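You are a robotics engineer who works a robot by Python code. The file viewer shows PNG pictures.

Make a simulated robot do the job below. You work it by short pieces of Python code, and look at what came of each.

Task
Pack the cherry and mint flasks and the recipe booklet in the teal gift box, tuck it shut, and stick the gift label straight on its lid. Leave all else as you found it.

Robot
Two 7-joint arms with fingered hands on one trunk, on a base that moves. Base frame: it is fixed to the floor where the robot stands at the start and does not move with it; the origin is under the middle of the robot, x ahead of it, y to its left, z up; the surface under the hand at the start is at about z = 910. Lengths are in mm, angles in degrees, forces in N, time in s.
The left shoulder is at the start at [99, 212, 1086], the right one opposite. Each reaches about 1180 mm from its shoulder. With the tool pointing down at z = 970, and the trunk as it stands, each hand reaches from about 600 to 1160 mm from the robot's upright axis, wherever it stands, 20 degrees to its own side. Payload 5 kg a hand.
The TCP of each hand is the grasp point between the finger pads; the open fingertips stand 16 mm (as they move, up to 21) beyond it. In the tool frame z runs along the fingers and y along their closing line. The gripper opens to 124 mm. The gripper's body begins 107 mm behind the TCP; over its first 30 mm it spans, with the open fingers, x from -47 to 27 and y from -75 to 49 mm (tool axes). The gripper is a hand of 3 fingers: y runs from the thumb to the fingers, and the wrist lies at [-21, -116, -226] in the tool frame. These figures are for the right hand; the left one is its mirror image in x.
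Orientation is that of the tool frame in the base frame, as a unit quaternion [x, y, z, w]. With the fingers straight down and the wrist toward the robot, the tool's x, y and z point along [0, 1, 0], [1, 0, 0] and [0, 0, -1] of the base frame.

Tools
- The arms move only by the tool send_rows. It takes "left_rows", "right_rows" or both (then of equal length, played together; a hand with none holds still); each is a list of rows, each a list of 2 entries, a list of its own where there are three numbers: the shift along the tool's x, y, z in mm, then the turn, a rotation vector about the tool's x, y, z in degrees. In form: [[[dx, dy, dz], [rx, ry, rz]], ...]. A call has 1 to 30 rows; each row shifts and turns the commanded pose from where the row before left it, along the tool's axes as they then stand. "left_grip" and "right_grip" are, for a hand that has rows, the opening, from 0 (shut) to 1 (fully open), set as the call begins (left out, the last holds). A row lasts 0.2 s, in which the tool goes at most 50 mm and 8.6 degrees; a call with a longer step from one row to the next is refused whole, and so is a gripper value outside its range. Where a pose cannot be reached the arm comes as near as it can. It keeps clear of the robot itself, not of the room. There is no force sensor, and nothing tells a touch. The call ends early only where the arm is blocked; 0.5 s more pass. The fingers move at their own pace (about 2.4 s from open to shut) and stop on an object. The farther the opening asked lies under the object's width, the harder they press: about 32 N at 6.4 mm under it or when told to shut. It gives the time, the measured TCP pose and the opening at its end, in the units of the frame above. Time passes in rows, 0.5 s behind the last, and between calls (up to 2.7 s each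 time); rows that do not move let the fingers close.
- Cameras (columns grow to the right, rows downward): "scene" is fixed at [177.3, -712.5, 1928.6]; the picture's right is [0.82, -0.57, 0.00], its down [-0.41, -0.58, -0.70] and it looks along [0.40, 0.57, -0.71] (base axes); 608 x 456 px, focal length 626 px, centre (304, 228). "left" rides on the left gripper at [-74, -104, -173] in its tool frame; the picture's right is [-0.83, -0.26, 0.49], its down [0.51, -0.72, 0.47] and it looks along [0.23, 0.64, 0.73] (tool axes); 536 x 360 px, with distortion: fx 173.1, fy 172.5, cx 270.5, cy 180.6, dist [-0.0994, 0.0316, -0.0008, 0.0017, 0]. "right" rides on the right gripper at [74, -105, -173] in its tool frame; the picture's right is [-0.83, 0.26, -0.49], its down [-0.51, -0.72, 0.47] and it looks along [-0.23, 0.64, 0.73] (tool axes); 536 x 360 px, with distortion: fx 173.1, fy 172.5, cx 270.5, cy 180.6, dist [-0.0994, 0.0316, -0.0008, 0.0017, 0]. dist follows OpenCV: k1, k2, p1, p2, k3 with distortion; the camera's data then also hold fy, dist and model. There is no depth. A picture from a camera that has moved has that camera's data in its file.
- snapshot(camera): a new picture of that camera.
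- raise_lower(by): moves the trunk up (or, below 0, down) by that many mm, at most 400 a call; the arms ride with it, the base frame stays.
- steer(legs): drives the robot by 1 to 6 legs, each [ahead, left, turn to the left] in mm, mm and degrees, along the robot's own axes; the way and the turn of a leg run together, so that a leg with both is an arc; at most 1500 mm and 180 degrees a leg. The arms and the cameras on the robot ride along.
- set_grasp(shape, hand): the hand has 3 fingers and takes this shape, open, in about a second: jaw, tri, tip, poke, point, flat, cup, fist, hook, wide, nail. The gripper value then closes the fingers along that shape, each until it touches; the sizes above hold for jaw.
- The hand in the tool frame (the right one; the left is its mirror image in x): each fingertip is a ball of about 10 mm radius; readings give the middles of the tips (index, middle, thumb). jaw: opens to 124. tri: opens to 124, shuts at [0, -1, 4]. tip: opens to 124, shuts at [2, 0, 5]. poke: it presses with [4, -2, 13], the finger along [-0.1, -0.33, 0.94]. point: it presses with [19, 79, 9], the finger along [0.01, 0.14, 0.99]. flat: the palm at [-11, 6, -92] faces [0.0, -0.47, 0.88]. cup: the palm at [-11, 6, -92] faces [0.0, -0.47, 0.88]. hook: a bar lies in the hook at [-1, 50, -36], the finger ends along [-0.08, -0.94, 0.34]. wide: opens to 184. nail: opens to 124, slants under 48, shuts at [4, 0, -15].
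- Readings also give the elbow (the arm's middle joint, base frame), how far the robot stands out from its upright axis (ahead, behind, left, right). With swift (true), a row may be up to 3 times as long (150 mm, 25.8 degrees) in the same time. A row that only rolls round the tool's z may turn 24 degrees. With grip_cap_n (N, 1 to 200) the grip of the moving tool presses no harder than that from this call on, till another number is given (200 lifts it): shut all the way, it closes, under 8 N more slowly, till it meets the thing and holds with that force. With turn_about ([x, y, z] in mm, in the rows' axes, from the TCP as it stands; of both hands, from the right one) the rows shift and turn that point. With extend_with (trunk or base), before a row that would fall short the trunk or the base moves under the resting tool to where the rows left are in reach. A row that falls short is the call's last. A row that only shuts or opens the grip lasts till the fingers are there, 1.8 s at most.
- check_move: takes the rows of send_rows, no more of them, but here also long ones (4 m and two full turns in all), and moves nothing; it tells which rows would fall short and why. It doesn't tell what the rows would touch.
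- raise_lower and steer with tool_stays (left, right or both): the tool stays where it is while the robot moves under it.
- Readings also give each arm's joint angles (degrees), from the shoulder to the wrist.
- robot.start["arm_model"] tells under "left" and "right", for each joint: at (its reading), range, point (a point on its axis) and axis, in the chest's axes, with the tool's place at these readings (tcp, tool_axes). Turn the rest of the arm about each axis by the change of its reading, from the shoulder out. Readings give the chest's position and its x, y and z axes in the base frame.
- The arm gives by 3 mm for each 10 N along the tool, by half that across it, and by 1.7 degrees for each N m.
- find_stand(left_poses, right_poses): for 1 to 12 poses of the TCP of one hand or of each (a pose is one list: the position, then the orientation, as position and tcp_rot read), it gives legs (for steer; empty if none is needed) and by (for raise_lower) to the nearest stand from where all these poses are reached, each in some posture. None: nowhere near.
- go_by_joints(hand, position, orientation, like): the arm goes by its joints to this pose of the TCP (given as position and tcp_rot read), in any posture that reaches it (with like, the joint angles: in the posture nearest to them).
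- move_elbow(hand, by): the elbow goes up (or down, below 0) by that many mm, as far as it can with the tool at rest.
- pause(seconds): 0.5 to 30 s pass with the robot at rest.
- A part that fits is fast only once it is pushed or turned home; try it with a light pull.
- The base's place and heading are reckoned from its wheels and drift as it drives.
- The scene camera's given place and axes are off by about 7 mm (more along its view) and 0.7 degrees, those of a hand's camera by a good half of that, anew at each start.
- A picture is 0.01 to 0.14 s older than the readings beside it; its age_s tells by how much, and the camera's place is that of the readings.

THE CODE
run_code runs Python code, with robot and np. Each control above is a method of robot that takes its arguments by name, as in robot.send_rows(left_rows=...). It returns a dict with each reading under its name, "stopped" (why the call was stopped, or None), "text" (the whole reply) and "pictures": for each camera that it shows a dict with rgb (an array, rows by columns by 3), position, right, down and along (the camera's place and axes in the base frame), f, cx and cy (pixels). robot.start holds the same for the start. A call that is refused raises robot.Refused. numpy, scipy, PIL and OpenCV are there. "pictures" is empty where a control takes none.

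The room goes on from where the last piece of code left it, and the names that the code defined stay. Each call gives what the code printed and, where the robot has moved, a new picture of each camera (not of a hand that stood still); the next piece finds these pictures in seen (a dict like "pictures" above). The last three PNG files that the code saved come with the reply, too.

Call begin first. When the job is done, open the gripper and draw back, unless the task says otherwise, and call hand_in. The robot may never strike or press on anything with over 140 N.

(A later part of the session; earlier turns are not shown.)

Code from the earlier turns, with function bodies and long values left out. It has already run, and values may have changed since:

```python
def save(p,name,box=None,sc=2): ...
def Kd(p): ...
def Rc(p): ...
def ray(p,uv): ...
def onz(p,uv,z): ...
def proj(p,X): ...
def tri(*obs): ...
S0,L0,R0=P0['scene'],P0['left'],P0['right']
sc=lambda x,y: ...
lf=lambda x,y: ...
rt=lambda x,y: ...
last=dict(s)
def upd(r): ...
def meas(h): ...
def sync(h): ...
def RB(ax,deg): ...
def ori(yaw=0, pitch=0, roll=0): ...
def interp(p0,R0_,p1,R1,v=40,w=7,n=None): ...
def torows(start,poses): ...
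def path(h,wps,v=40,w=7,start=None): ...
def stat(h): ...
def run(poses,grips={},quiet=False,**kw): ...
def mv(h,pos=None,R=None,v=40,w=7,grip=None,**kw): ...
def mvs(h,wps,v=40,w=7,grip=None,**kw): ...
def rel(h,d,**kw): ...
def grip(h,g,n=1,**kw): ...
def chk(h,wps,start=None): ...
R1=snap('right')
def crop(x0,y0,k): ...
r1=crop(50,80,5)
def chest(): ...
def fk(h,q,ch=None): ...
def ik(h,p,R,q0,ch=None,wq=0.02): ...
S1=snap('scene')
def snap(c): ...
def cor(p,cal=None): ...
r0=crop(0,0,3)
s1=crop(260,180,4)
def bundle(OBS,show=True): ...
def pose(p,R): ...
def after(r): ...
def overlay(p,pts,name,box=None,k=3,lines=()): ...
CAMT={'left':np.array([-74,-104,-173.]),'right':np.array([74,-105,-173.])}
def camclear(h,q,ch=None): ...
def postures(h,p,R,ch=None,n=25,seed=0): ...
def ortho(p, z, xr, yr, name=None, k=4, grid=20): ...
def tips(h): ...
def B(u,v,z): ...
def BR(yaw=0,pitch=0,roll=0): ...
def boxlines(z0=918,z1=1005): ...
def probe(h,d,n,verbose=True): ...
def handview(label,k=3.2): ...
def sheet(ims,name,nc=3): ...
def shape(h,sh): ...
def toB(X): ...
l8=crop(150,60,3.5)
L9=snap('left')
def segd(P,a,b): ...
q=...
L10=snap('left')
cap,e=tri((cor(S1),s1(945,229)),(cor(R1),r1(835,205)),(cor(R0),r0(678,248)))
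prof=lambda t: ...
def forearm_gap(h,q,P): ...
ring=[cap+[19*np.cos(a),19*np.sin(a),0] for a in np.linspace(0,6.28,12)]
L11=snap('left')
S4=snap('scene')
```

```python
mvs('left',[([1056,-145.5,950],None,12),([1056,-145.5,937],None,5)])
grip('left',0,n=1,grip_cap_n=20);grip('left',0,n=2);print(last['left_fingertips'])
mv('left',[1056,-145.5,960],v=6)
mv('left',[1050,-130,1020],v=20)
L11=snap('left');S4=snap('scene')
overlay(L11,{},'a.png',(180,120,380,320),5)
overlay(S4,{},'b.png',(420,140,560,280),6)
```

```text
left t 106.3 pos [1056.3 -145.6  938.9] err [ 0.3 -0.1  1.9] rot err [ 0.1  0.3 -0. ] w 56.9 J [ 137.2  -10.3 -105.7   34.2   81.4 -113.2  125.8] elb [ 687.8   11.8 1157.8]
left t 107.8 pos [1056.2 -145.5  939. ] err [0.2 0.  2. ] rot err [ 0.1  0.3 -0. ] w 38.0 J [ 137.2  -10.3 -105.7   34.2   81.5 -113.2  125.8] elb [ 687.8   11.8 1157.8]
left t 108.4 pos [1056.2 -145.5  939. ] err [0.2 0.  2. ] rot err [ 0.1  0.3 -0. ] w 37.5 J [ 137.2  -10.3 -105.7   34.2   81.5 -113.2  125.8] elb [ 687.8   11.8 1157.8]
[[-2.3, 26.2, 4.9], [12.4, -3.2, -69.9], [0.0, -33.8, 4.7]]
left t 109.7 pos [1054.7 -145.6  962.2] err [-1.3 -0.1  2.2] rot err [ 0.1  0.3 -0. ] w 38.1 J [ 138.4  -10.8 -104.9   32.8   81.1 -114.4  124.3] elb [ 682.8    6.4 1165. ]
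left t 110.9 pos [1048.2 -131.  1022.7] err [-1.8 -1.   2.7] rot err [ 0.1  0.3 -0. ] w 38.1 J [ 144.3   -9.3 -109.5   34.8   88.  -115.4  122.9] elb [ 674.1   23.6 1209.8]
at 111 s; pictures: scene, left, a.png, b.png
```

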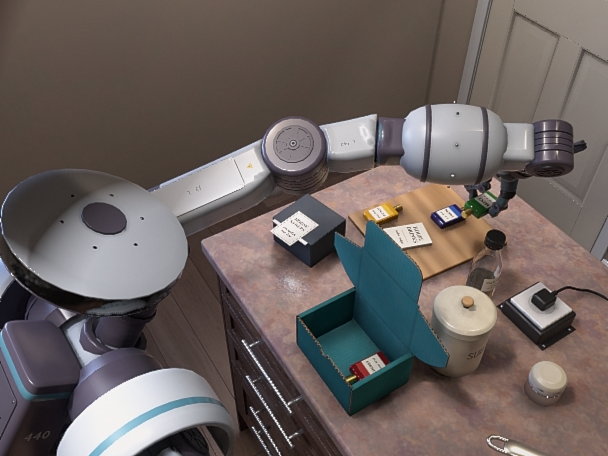

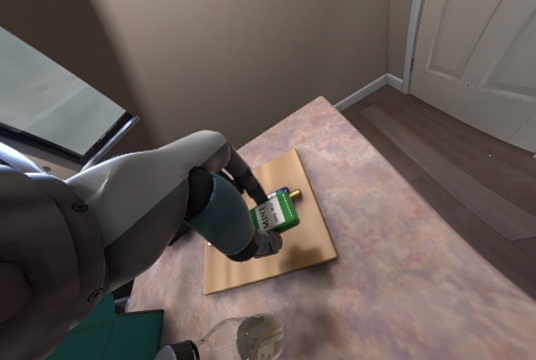

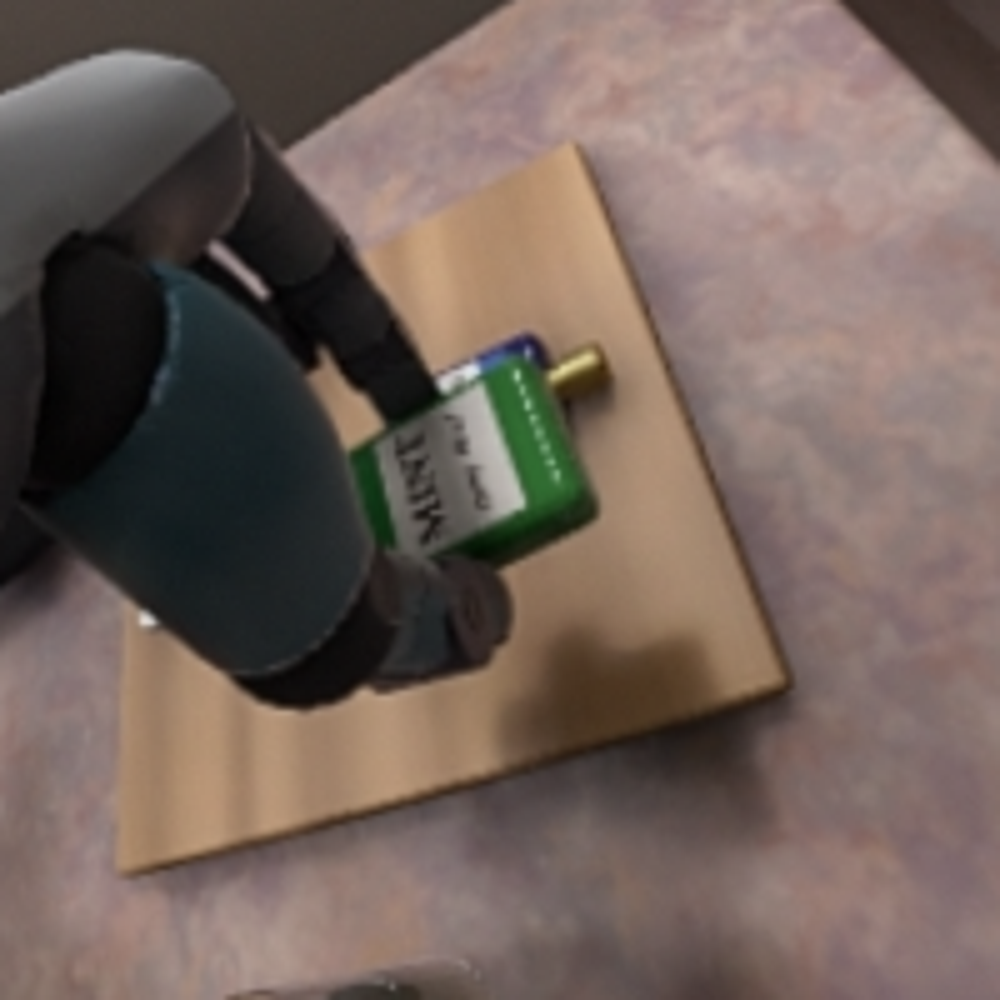

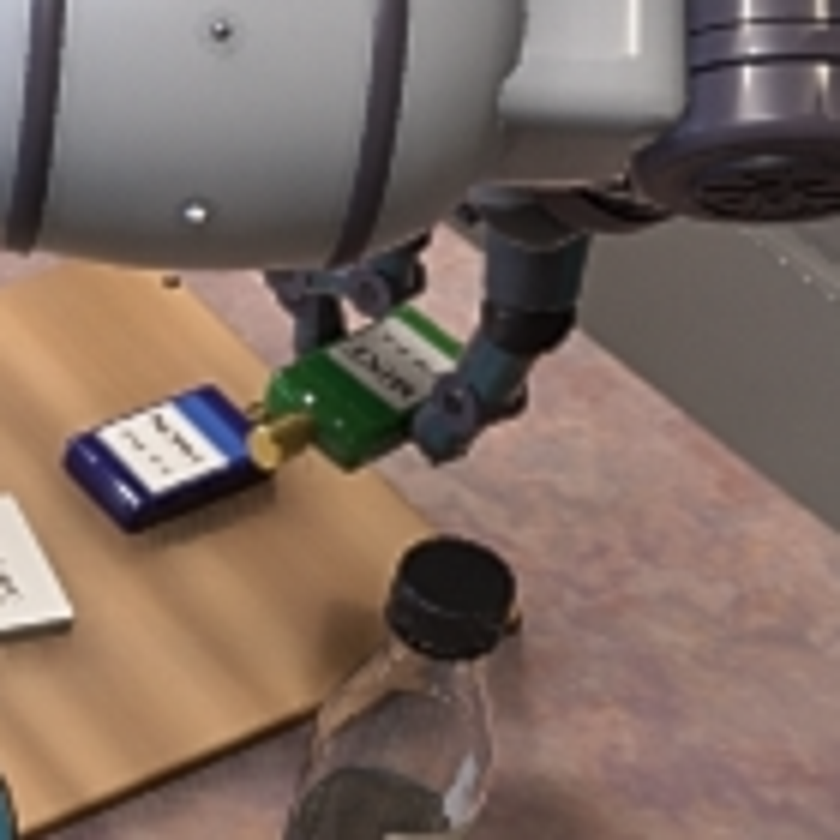

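```python
print('cherry label',toB(onz(cor(L9),l8(478,566),936)))
mvs('left',[([1030,-40,1080],ori(40)),([850,20,1100],ori(-20)),([620,20,1100],BR(-90)),(B(-12,20,1060),BR(-90,5,8))],v=35,w=6)
mvs('left',[(B(0,24,1020),BR(-90,5,12),15)])
L9=snap('left');S4=snap('scene')
overlay(L9,{},'a.png',(150,60,450,360),3.5,boxlines())
overlay(S4,{},'b.png',(260,200,460,430),4.5,boxlines()[:1])
```

```text
cherry label [ 23.6 -38.4 936. ]
left t 120.2 pos [ 616.  -214.8 1062.5] err [ 0.8 -3.   2.5] rot err [-0.   0.4 -0. ] w 37.8 J [147.5  25.7 -81.3 120.  109.1 -66.6   3.4] elb [ 641.9  309.1 1246.9]
left t 121.6 pos [ 627.  -209.7 1022.3] err [-0.4 -1.2  2.3] rot err [0.1 0.1 0.4] w 37.9 J [146.3  24.2 -84.9 119.9 105.9 -67.6   3.8] elb [ 651.4  293.7 1239.5]
at 122 s; pictures: scene, left, a.png, b.png
```

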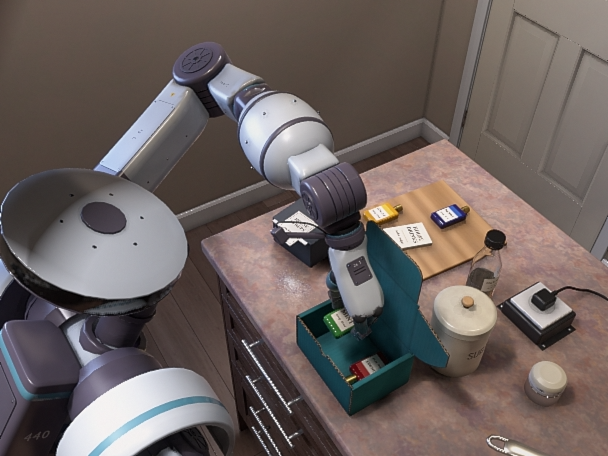

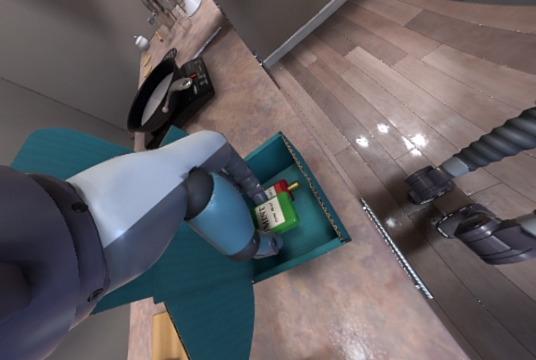

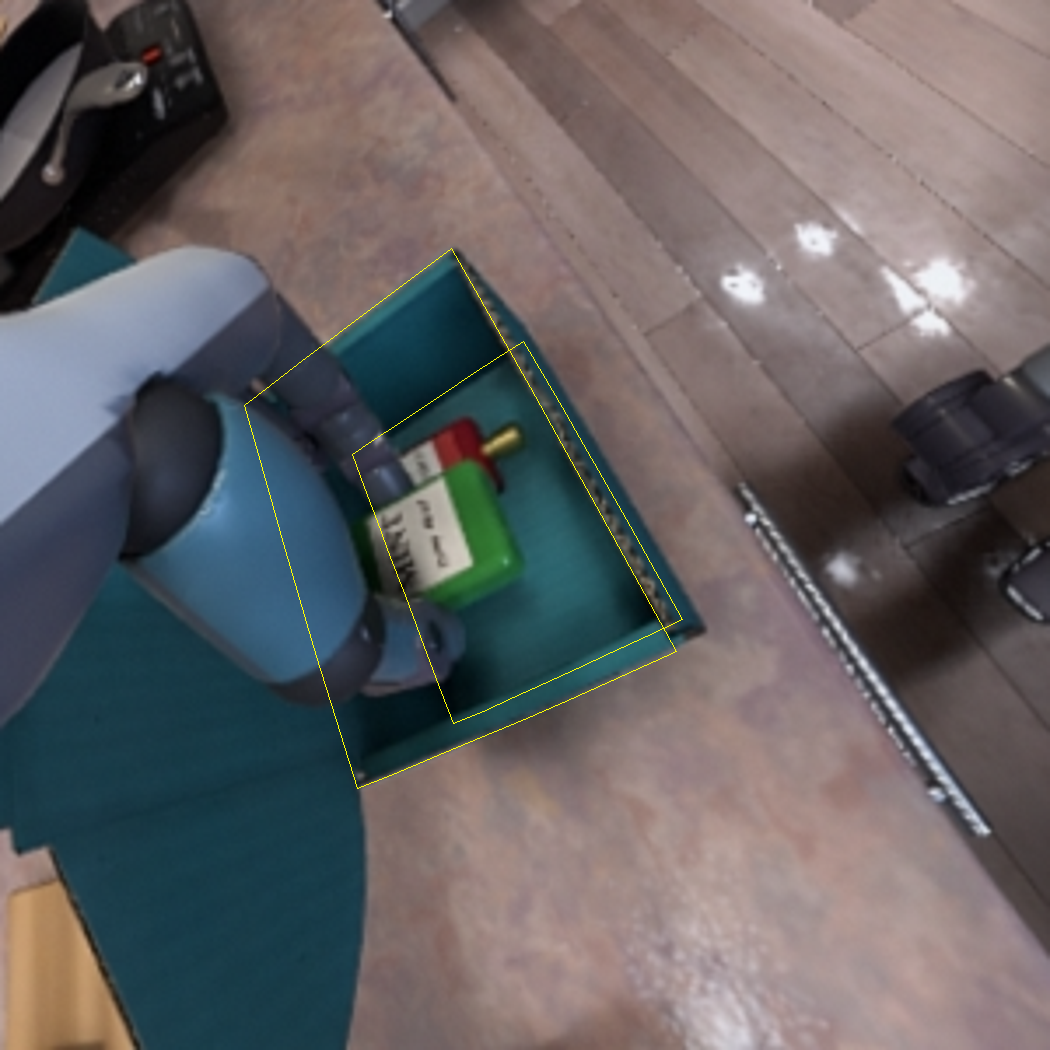

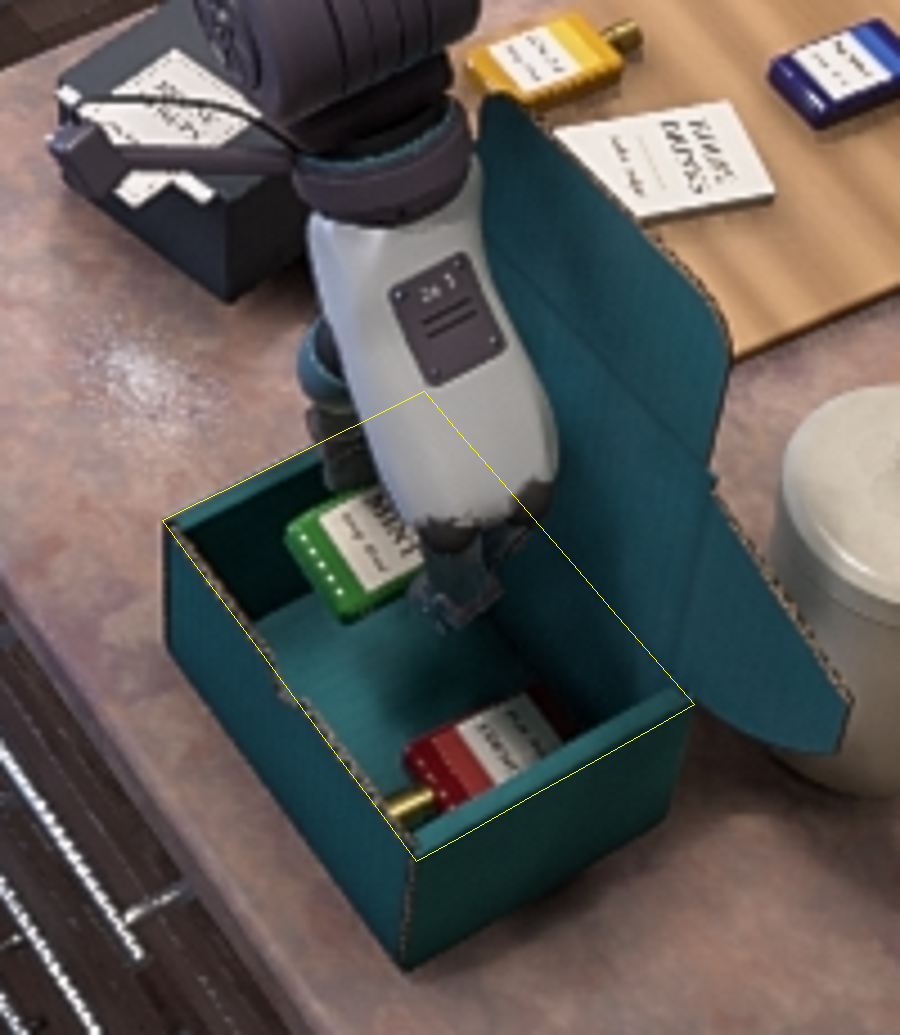

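```python
mvs('left',[(B(0,25,960),BR(-90,5,10),12),(B(1,25,936),None,5)])
grip('left',47/124,n=4)
mvs('left',[(B(0,22,965),None,8),(B(-2,10,1010),BR(-90,6,5),15),(B(-5,5,1060),BR(-90,6),20)])
L9=snap('left');S4=snap('scene')
overlay(L9,{},'a.png',(150,60,450,360),3.5,boxlines())
overlay(S4,{},'b.png',(260,200,460,430),4.5,boxlines()[:1])
```

```text
left t 124.1 pos [ 627.4 -209.4  941.3] err [-1.1 -1.8  5.3] rot err [-0.1  0.3  0.1] w 37.9 J [141.8  25.6 -90.1 124.1  97.7 -61.2   5.7] elb [ 660.7  308.4 1195.2]
left t 126.2 pos [ 627.3 -209.3  941.4] err [-1.2 -1.7  5.4] rot err [-0.1  0.3  0.1] w 46.0 J [141.8  25.6 -90.1 124.1  97.7 -61.2   5.7] elb [ 660.7  308.4 1195.2]
left t 128.9 pos [ 620.9 -226.9 1064.4] err [-0.4  0.3  4.4] rot err [0.2 0.1 0.1] w 46.1 J [144.   27.8 -80.  121.8 105.4 -60.2   3.1] elb [ 645.4  324.7 1224.2]
at 129 s; pictures: scene, left, a.png, b.png
```

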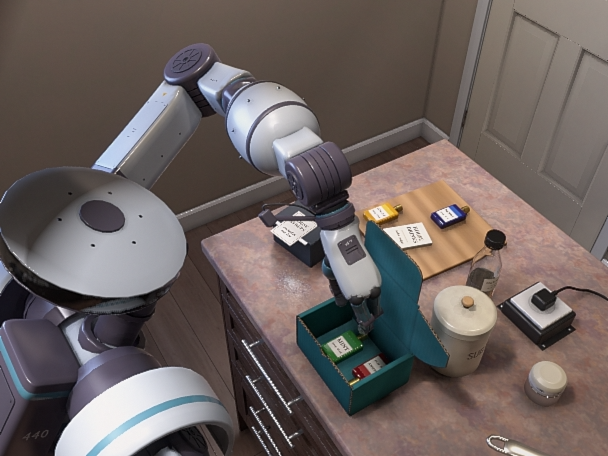

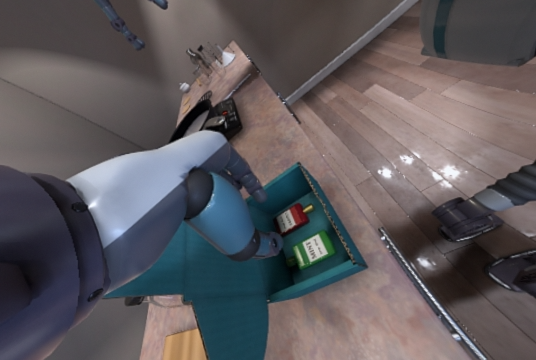

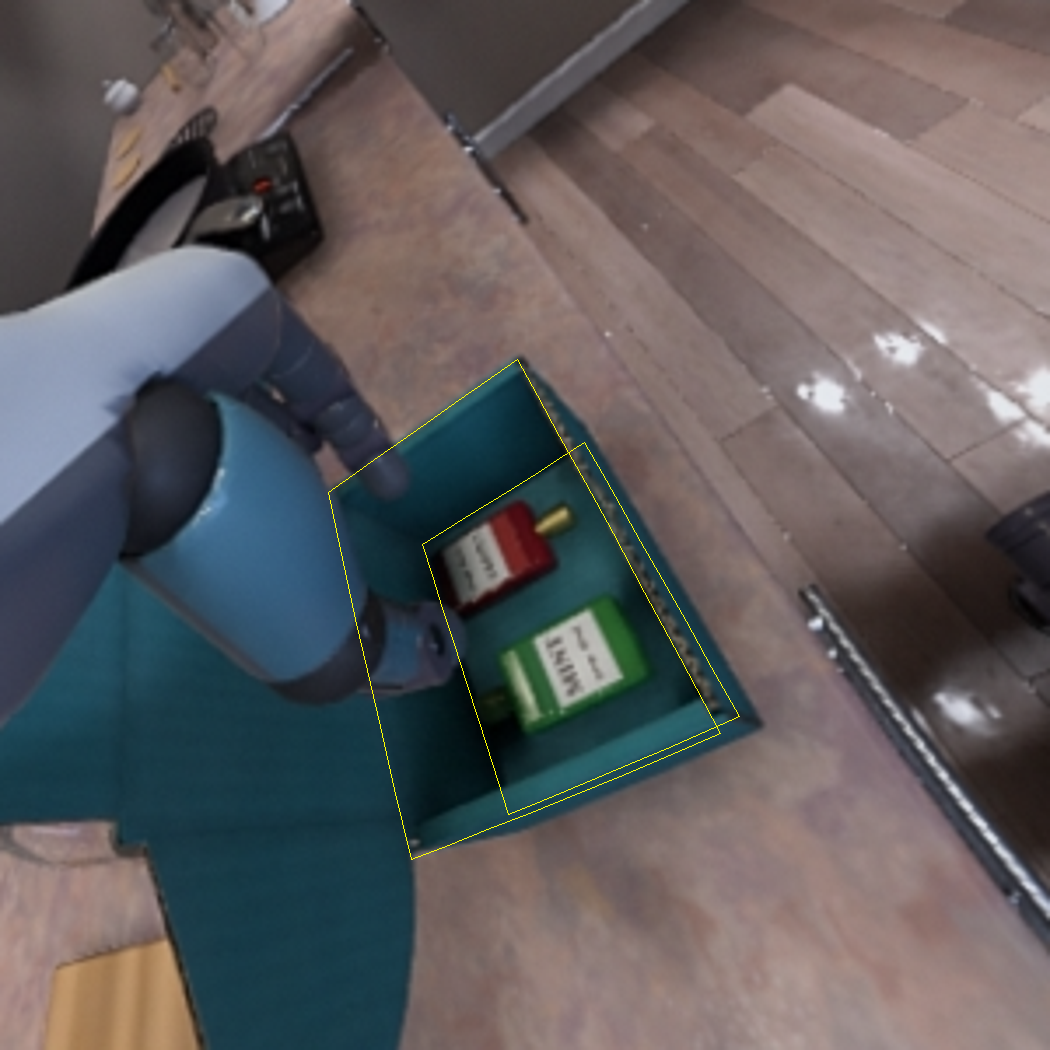

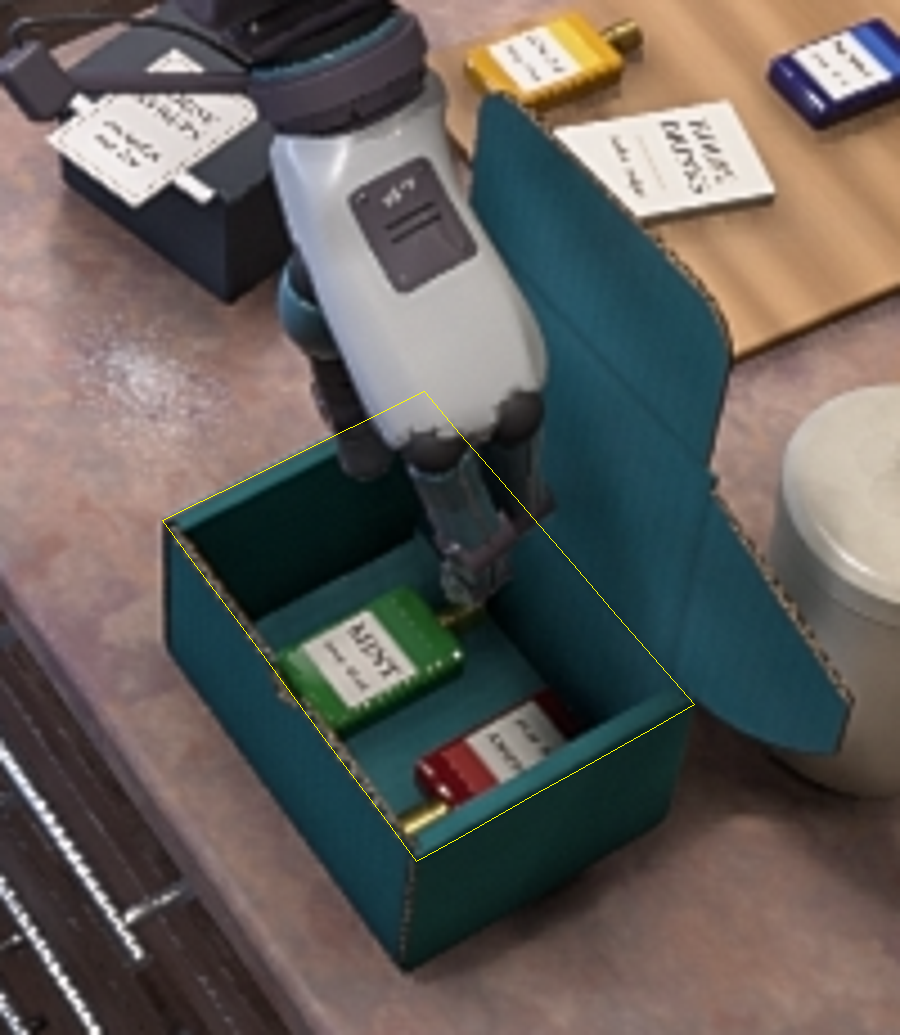

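```python
mvs('left',[([620,20,1100],BR(-90)),([850,20,1100],ori(-20)),([930,-30,1060],ori(30))],grip=74/124)
L12=snap('left')
chk('left',[([918,-56,1000],ori(68.2)),([918,-56,936],ori(68.2))])
q,e,a=ik('left',np.array([918,-56,936]),ori(68.2),last['left_joint angles']);print(q,e,a,fk('left',q)[2][3:6],forearm_gap('left',q,np.array([693,-156,1200.])))
ortho(L12,935,(840,1000),(-130,70),'a.png',k=5)
```

```text
left t 134.6 pos [ 931.3  -30.9 1063.5] err [ 1.3 -0.9  3.5] rot err [ 0.1  0.2 -0. ] w 73.6 J [151.4  28.1 -97.3  97.9  75.6 -96.7  95.7] elb [ 628.1  326.9 1259.4]
every row is in reach
left fingertips at the last pose, as now bent (base frame): [[933.0, -15.0, 934.0], [904.0, -58.0, 996.0], [899.0, -102.0, 935.0]]
[ 143.4   17.9 -102.8   91.4   81.1 -110.1  135.9] 0.002148750299577159 0.0007779299520667841 [[ 676.7  247.1 1209.6]
 [ 756.2  125.1 1200.9]
 [ 855.1 -155.5 1161.5]] 105.03767399558976
at 135 s; pictures: scene, left, a.png
```

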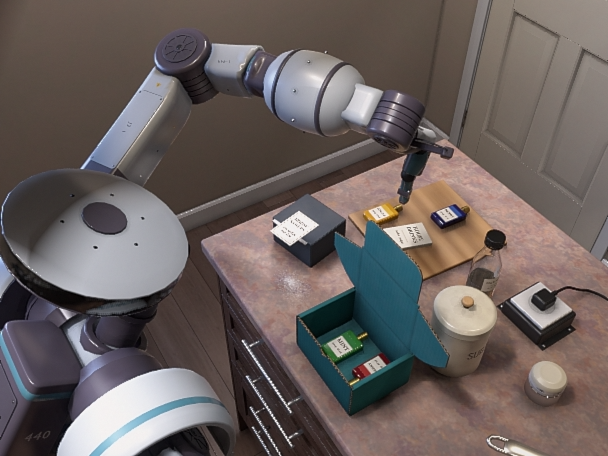

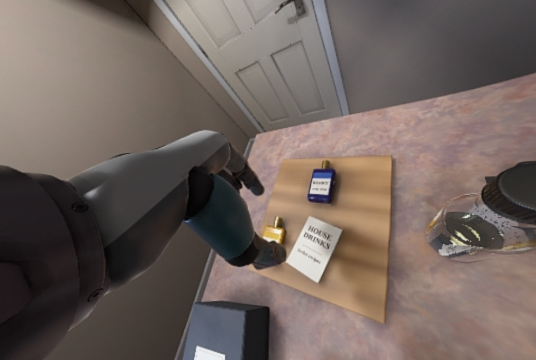

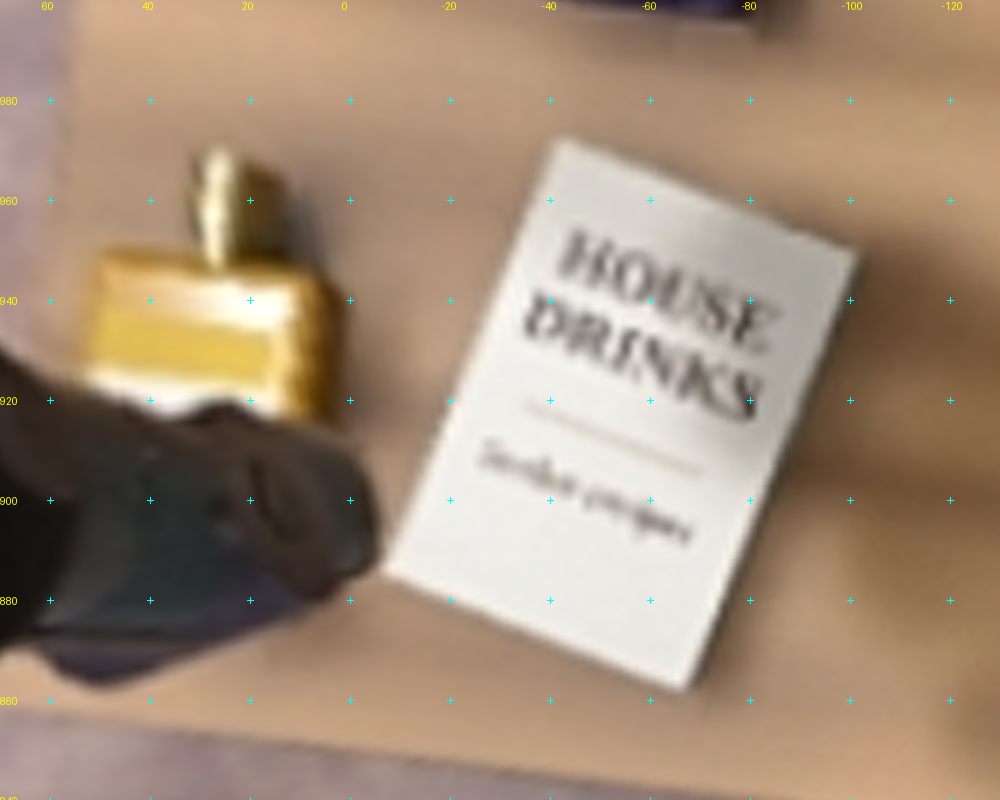

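```python
print(last['left_fingertips'])
mvs('left',[([918,-53,1010],ori(68.2)),([918,-53,955],None,15)])
L12=snap('left');overlay(L12,{str(i):t for i,t in enumerate(tips('left'))},'a.png',(180,120,380,320),4)
mv('left',[918,-53,938],v=5)
probe('left',[0,0,-2],2)
L13=snap('left');S4=snap('scene')
overlay(L13,{},'b.png',(180,120,380,320),5)
```

```text
[[0.3, 46.2, 4.3], [12.3, -4.9, -56.7], [-0.1, -47.9, 3.6]]
left t 137.1 pos [917.3 -54.1 958.1] err [-0.7 -1.1  3.1] rot err [0.2 0.2 0. ] w 73.6 J [ 149.5   16.6 -109.1   91.    87.1 -105.6  135.5] elb [ 661.7  237.3 1260.8]
left t 138.2 pos [915.4 -54.2 946.7] err [-2.6 -1.2  8.7] rot err [-0.5  0.1  0.1] w 73.6 J [ 148.4   16.9 -109.    91.4   86.5 -104.9  136.2] elb [ 663.7  240.8 1248.8]
[918. -53. 936.] meas [916.6 -55.7 945.7] err [-1.4 -2.7  9.7] [-1.   0.2  0. ] 74.7
[918. -53. 934.] meas [916.3 -55.4 945.9] err [-1.7 -2.4 11.9] [-1.4  0.1  0.2] 76.0
at 139 s; pictures: scene, left, a.png, b.png
```

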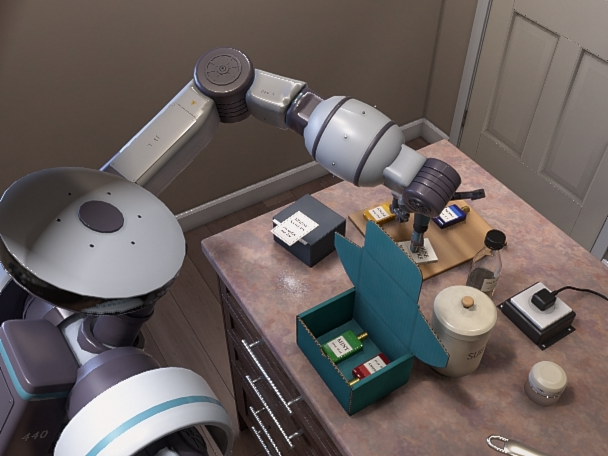

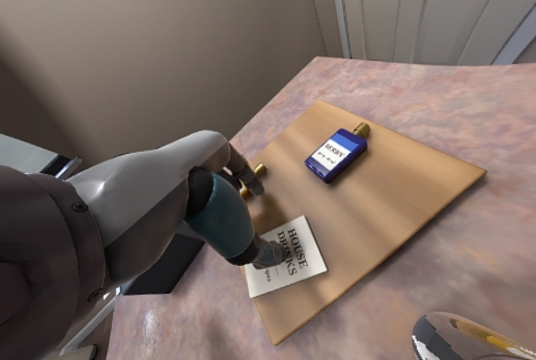

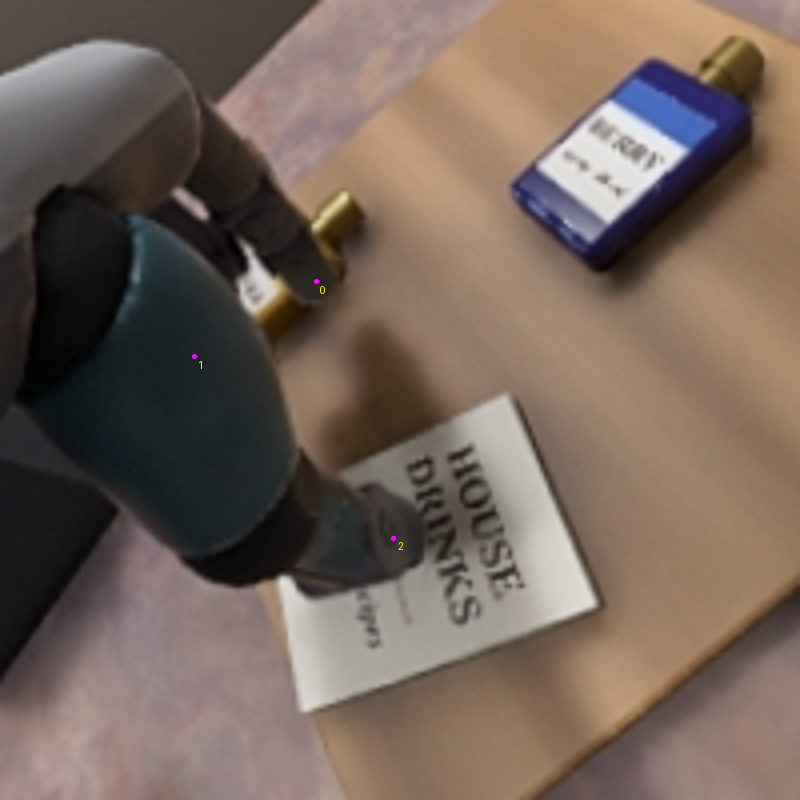

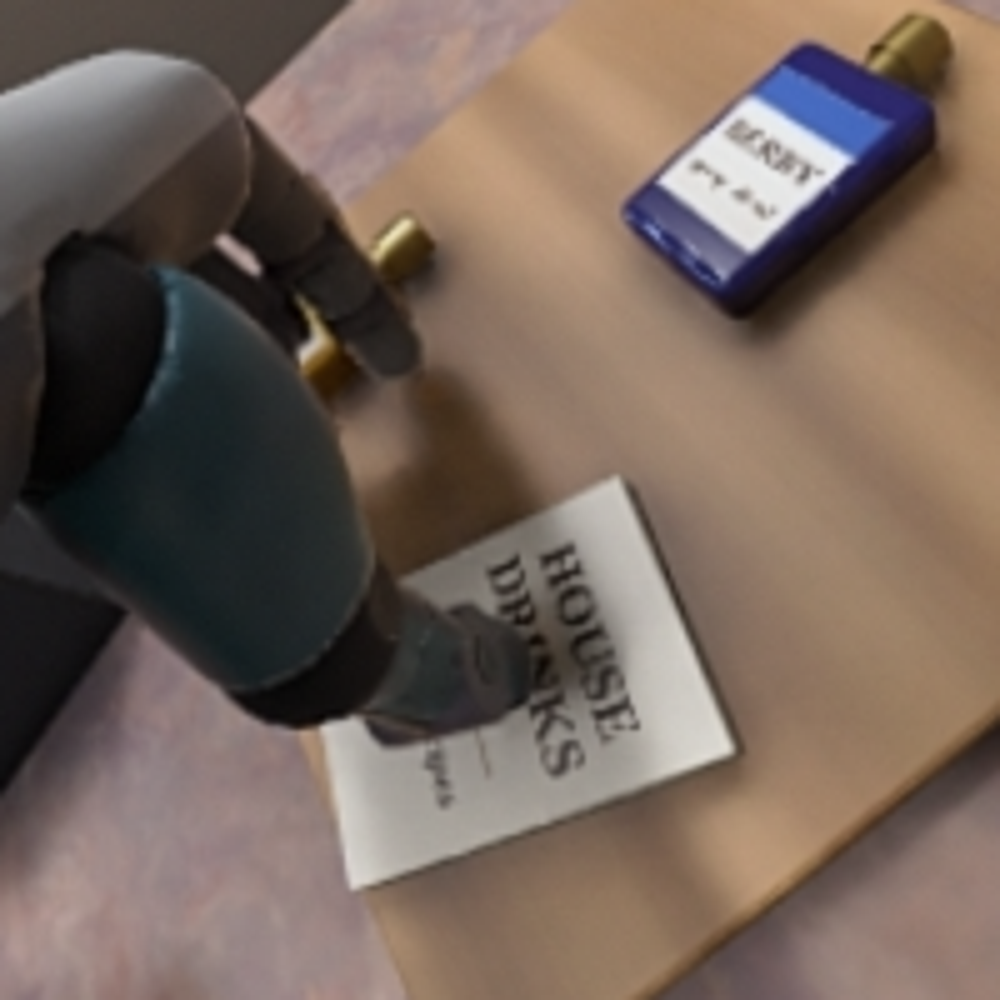

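```python
mv('left',[918,-53,990],v=10)
L14=snap('left');S5=snap('scene')
ims=[ortho(p,935,(820,1100),(-200,80),None,k=2.5) for p in(L12,L13,L14,S5)]
sheet(ims,'a.png',2)
save(S5,'b.png',(330,160,520,320),5)
```

```text
left t 141.0 pos [917.4 -55.1 993.6] err [-0.6 -2.1  3.6] rot err [-0.1  0.2  0.1] w 74.6 J [ 152.    16.5 -108.1   89.8   88.8 -107.1  133.6] elb [ 654.5  236.7 1274.2]
at 141 s; pictures: scene, left, a.png, b.png
```

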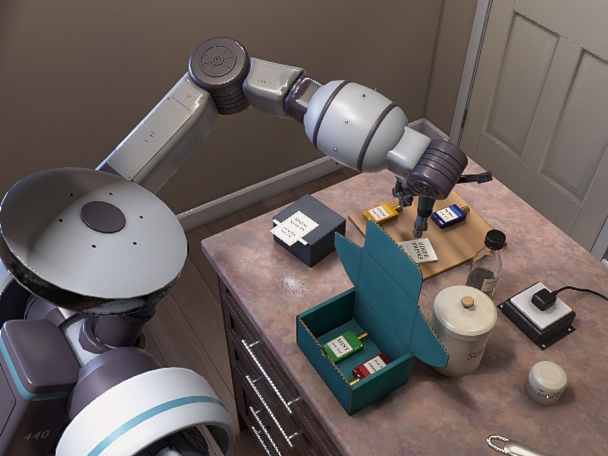

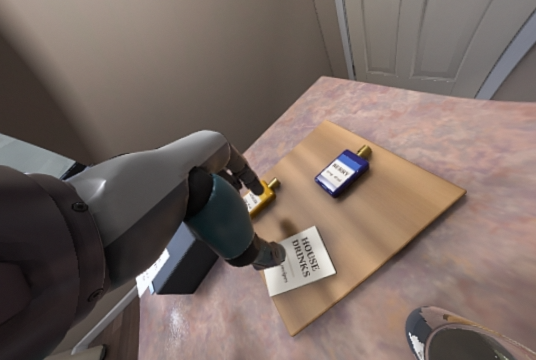

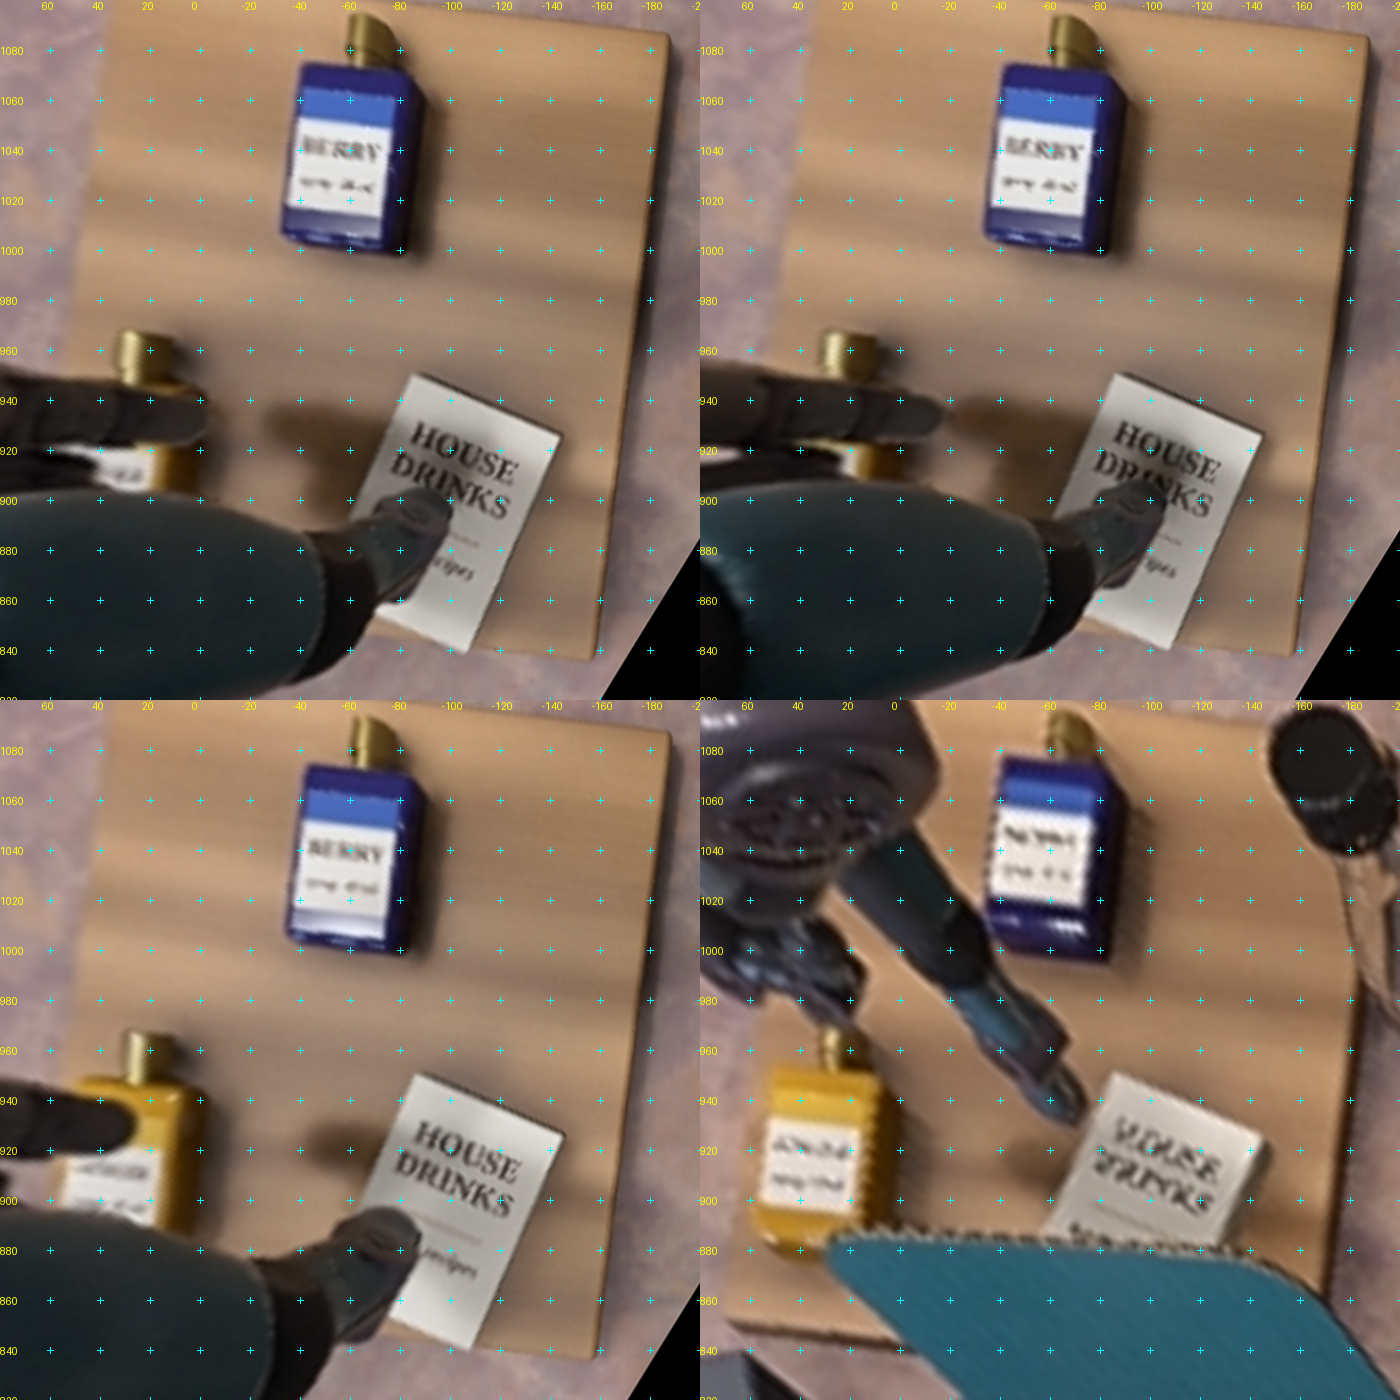

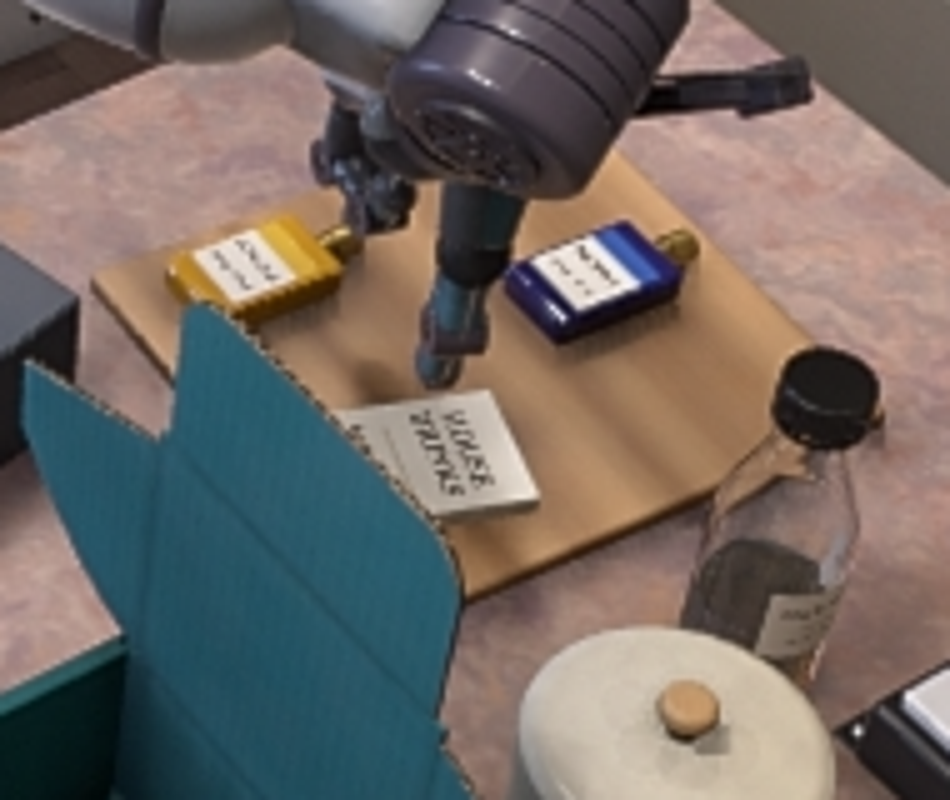

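```python
q0=last['left_joint angles']
for yaw,pit in[(66.2,0),(66.2,5),(-113.8,0)]:
    R=ori(yaw)*RB('y',pit);p=np.array([895,-96.5,937]);q,e,a=ik('left',p,R,q0 if yaw>0 else [144,28,-100,90,105,-60,-30])
    cp=p+R.apply(CAMT['left']);print(yaw,pit,q,e,'cam',cp,camclear('left',q),'lid gap',min(forearm_gap('left',q,np.array([691,y,1200.])) for y in(-156,-200,-250)),'elb',fk('left',q)[2][3])
print(tri((cor(S5),crop(330,160,5)(828,378)),(cor(R1),r1(835,205)),(cor(R0),r0(678,248))))
```

```text
66.2 0 [ 148.6   13.3 -108.8   92.6   87.7 -105.   138.9] 0.000433256766284748 cam [ 920.7 -221.5 1110. ] (-64, 89) lid gap 64.62017954530268 elb [ 670.5  210.3 1251.9]
66.2 5 [ 148.1   11.7 -109.    88.9   90.2 -107.4  134.6] 0.0003242553997060458 cam [ 934.3 -227.5 1102.9] (-65, 88) lid gap 71.58250626108622 elb [ 673.8  197.1 1248.8]
-113.8 0 [131.3  28.2 -88.1  80.5 126.4 -77.3 -63.7] 0.002972479346075803 cam [ 869.3   28.5 1110. ] (82, 72) lid gap 259.66917685933 elb [ 664.8  327.6 1122.5]
(array([ 949., -245., 1078.]), [0.2, 0.4, 0.2])
at 141 s; pictures: none, as the robot has not moved
```

```python
grip('left',78/124,n=2)
mvs('left',[([895.5,-95.5,990],ori(66.2),20),([895.5,-95.5,956],None,10)])
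L12=snap('left');overlay(L12,{str(i):t for i,t in enumerate(tips('left'))},'a.png',(180,120,380,320),4)
print(tips('left'))
ortho(L12,933,(820,980),(-180,-20),'b.png',k=5)
```

```text
left t 141.6 pos [917.5 -55.  993.1] err [-0.5 -2.   3.1] rot err [0.  0.2 0.1] w 77.0 J [ 152.    16.5 -108.1   89.8   88.8 -107.1  133.6] elb [ 654.5  236.7 1274.2]
left t 143.3 pos [894.4 -97.6 959.5] err [-1.1 -2.1  3.5] rot err [0.  0.1 0.3] w 76.8 J [ 149.9   13.2 -107.6   91.8   88.7 -106.6  137.9] elb [ 668.2  208.7 1260.2]
[[ 914.1  -52.2  954.7]
 [ 881.3  -97.2 1016.2]
 [ 874.6 -142.8  956.4]]
at 143 s; pictures: scene, left, a.png, b.png
```

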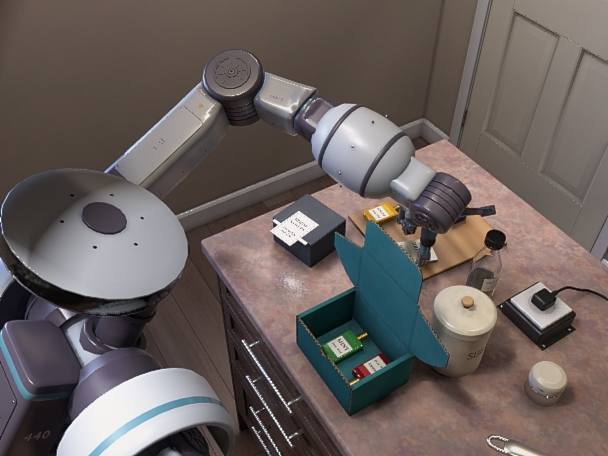

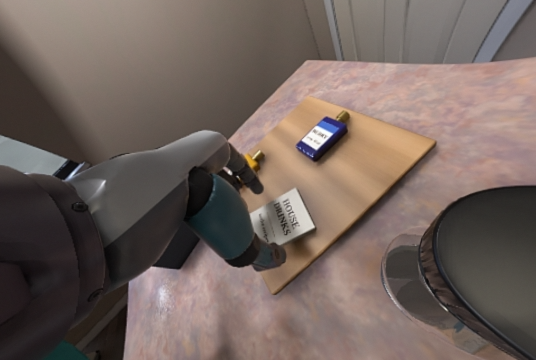

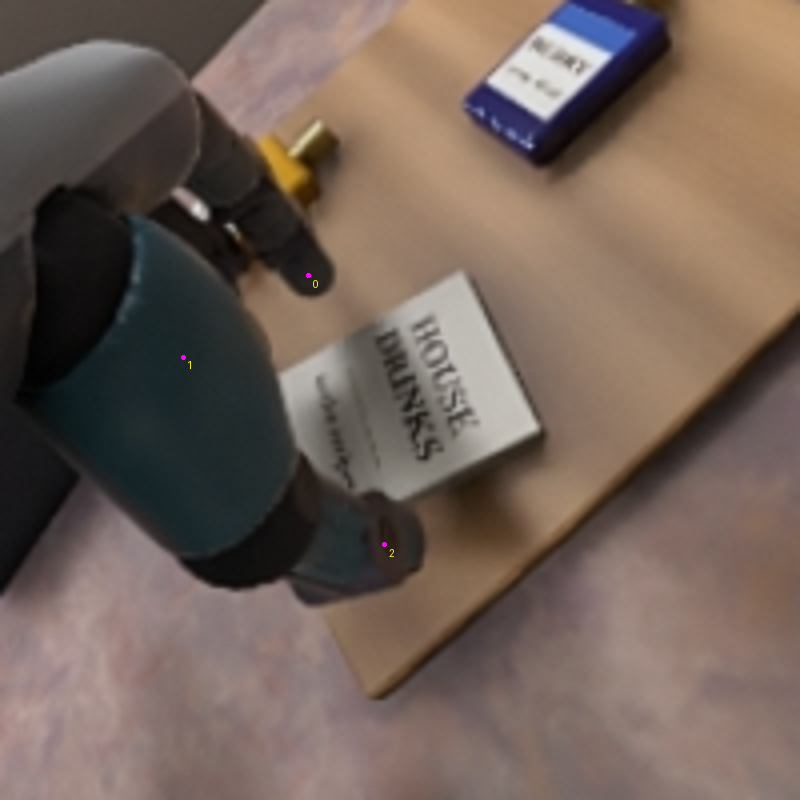

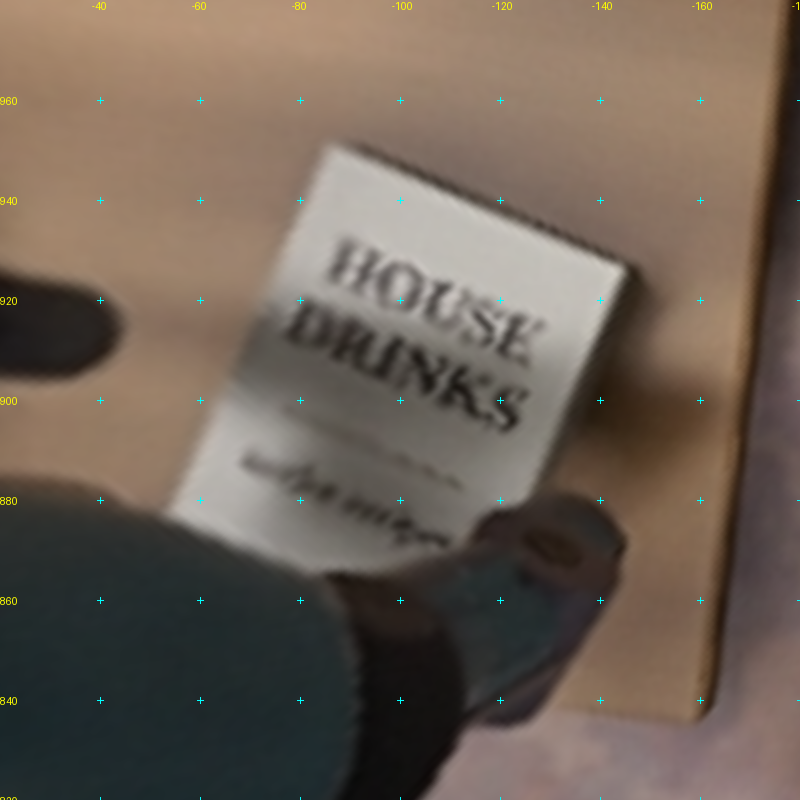

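```python
mv('left',[896,-94.5,937],v=5)
probe('left',[0,0,-1.5],2)
grip('left',0,n=1,grip_cap_n=8);grip('left',0,n=3);print(last['left_fingertips'])
mv('left',[896,-94.5,960],v=6)
L12=snap('left');overlay(L12,{},'a.png',(180,120,380,320),4)
S5=snap('scene');save(S5,'b.png',(330,160,520,320),5)
```

```text
left t 144.5 pos [894.9 -95.8 940.7] err [-1.1 -1.3  3.7] rot err [0.  0.1 0.3] w 76.8 J [ 149.    13.3 -108.6   92.4   88.1 -105.3  138.9] elb [ 668.5  211.6 1252.7]
[896.  -94.5 935.5] meas [894.9 -96.1 938.4] err [-1.1 -1.6  2.9] [0.  0.1 0.3] 76.8
[896.  -94.5 934. ] meas [893.9 -95.9 937.3] err [-2.1 -1.4  3.3] [0.1 0.1 0.3] 76.8
left t 146.5 pos [893.7 -95.9 937.4] err [-2.3 -1.4  3.4] rot err [0.2 0.2 0.3] w 66.5 J [ 148.9   13.2 -108.7   92.5   87.9 -105.3  139. ] elb [ 669.8  210.8 1252.6]
left t 147.6 pos [893.7 -95.9 937.5] err [-2.3 -1.4  3.5] rot err [0.  0.  0.3] w 60.5 J [ 148.8   13.3 -108.7   92.5   88.  -105.3  139. ] elb [ 669.8  210.8 1252.6]
[[0.4, 41.3, 5.0], [12.4, -4.8, -65.0], [0.5, -39.4, 2.6]]
left t 149.0 pos [894.6 -95.9 962.7] err [-1.4 -1.4  2.7] rot err [0.  0.  0.3] w 60.3 J [ 150.    13.4 -107.4   91.7   88.8 -106.8  137.6] elb [ 667.1  211.3 1260.6]
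at 149 s; pictures: scene, left, a.png, b.png
```

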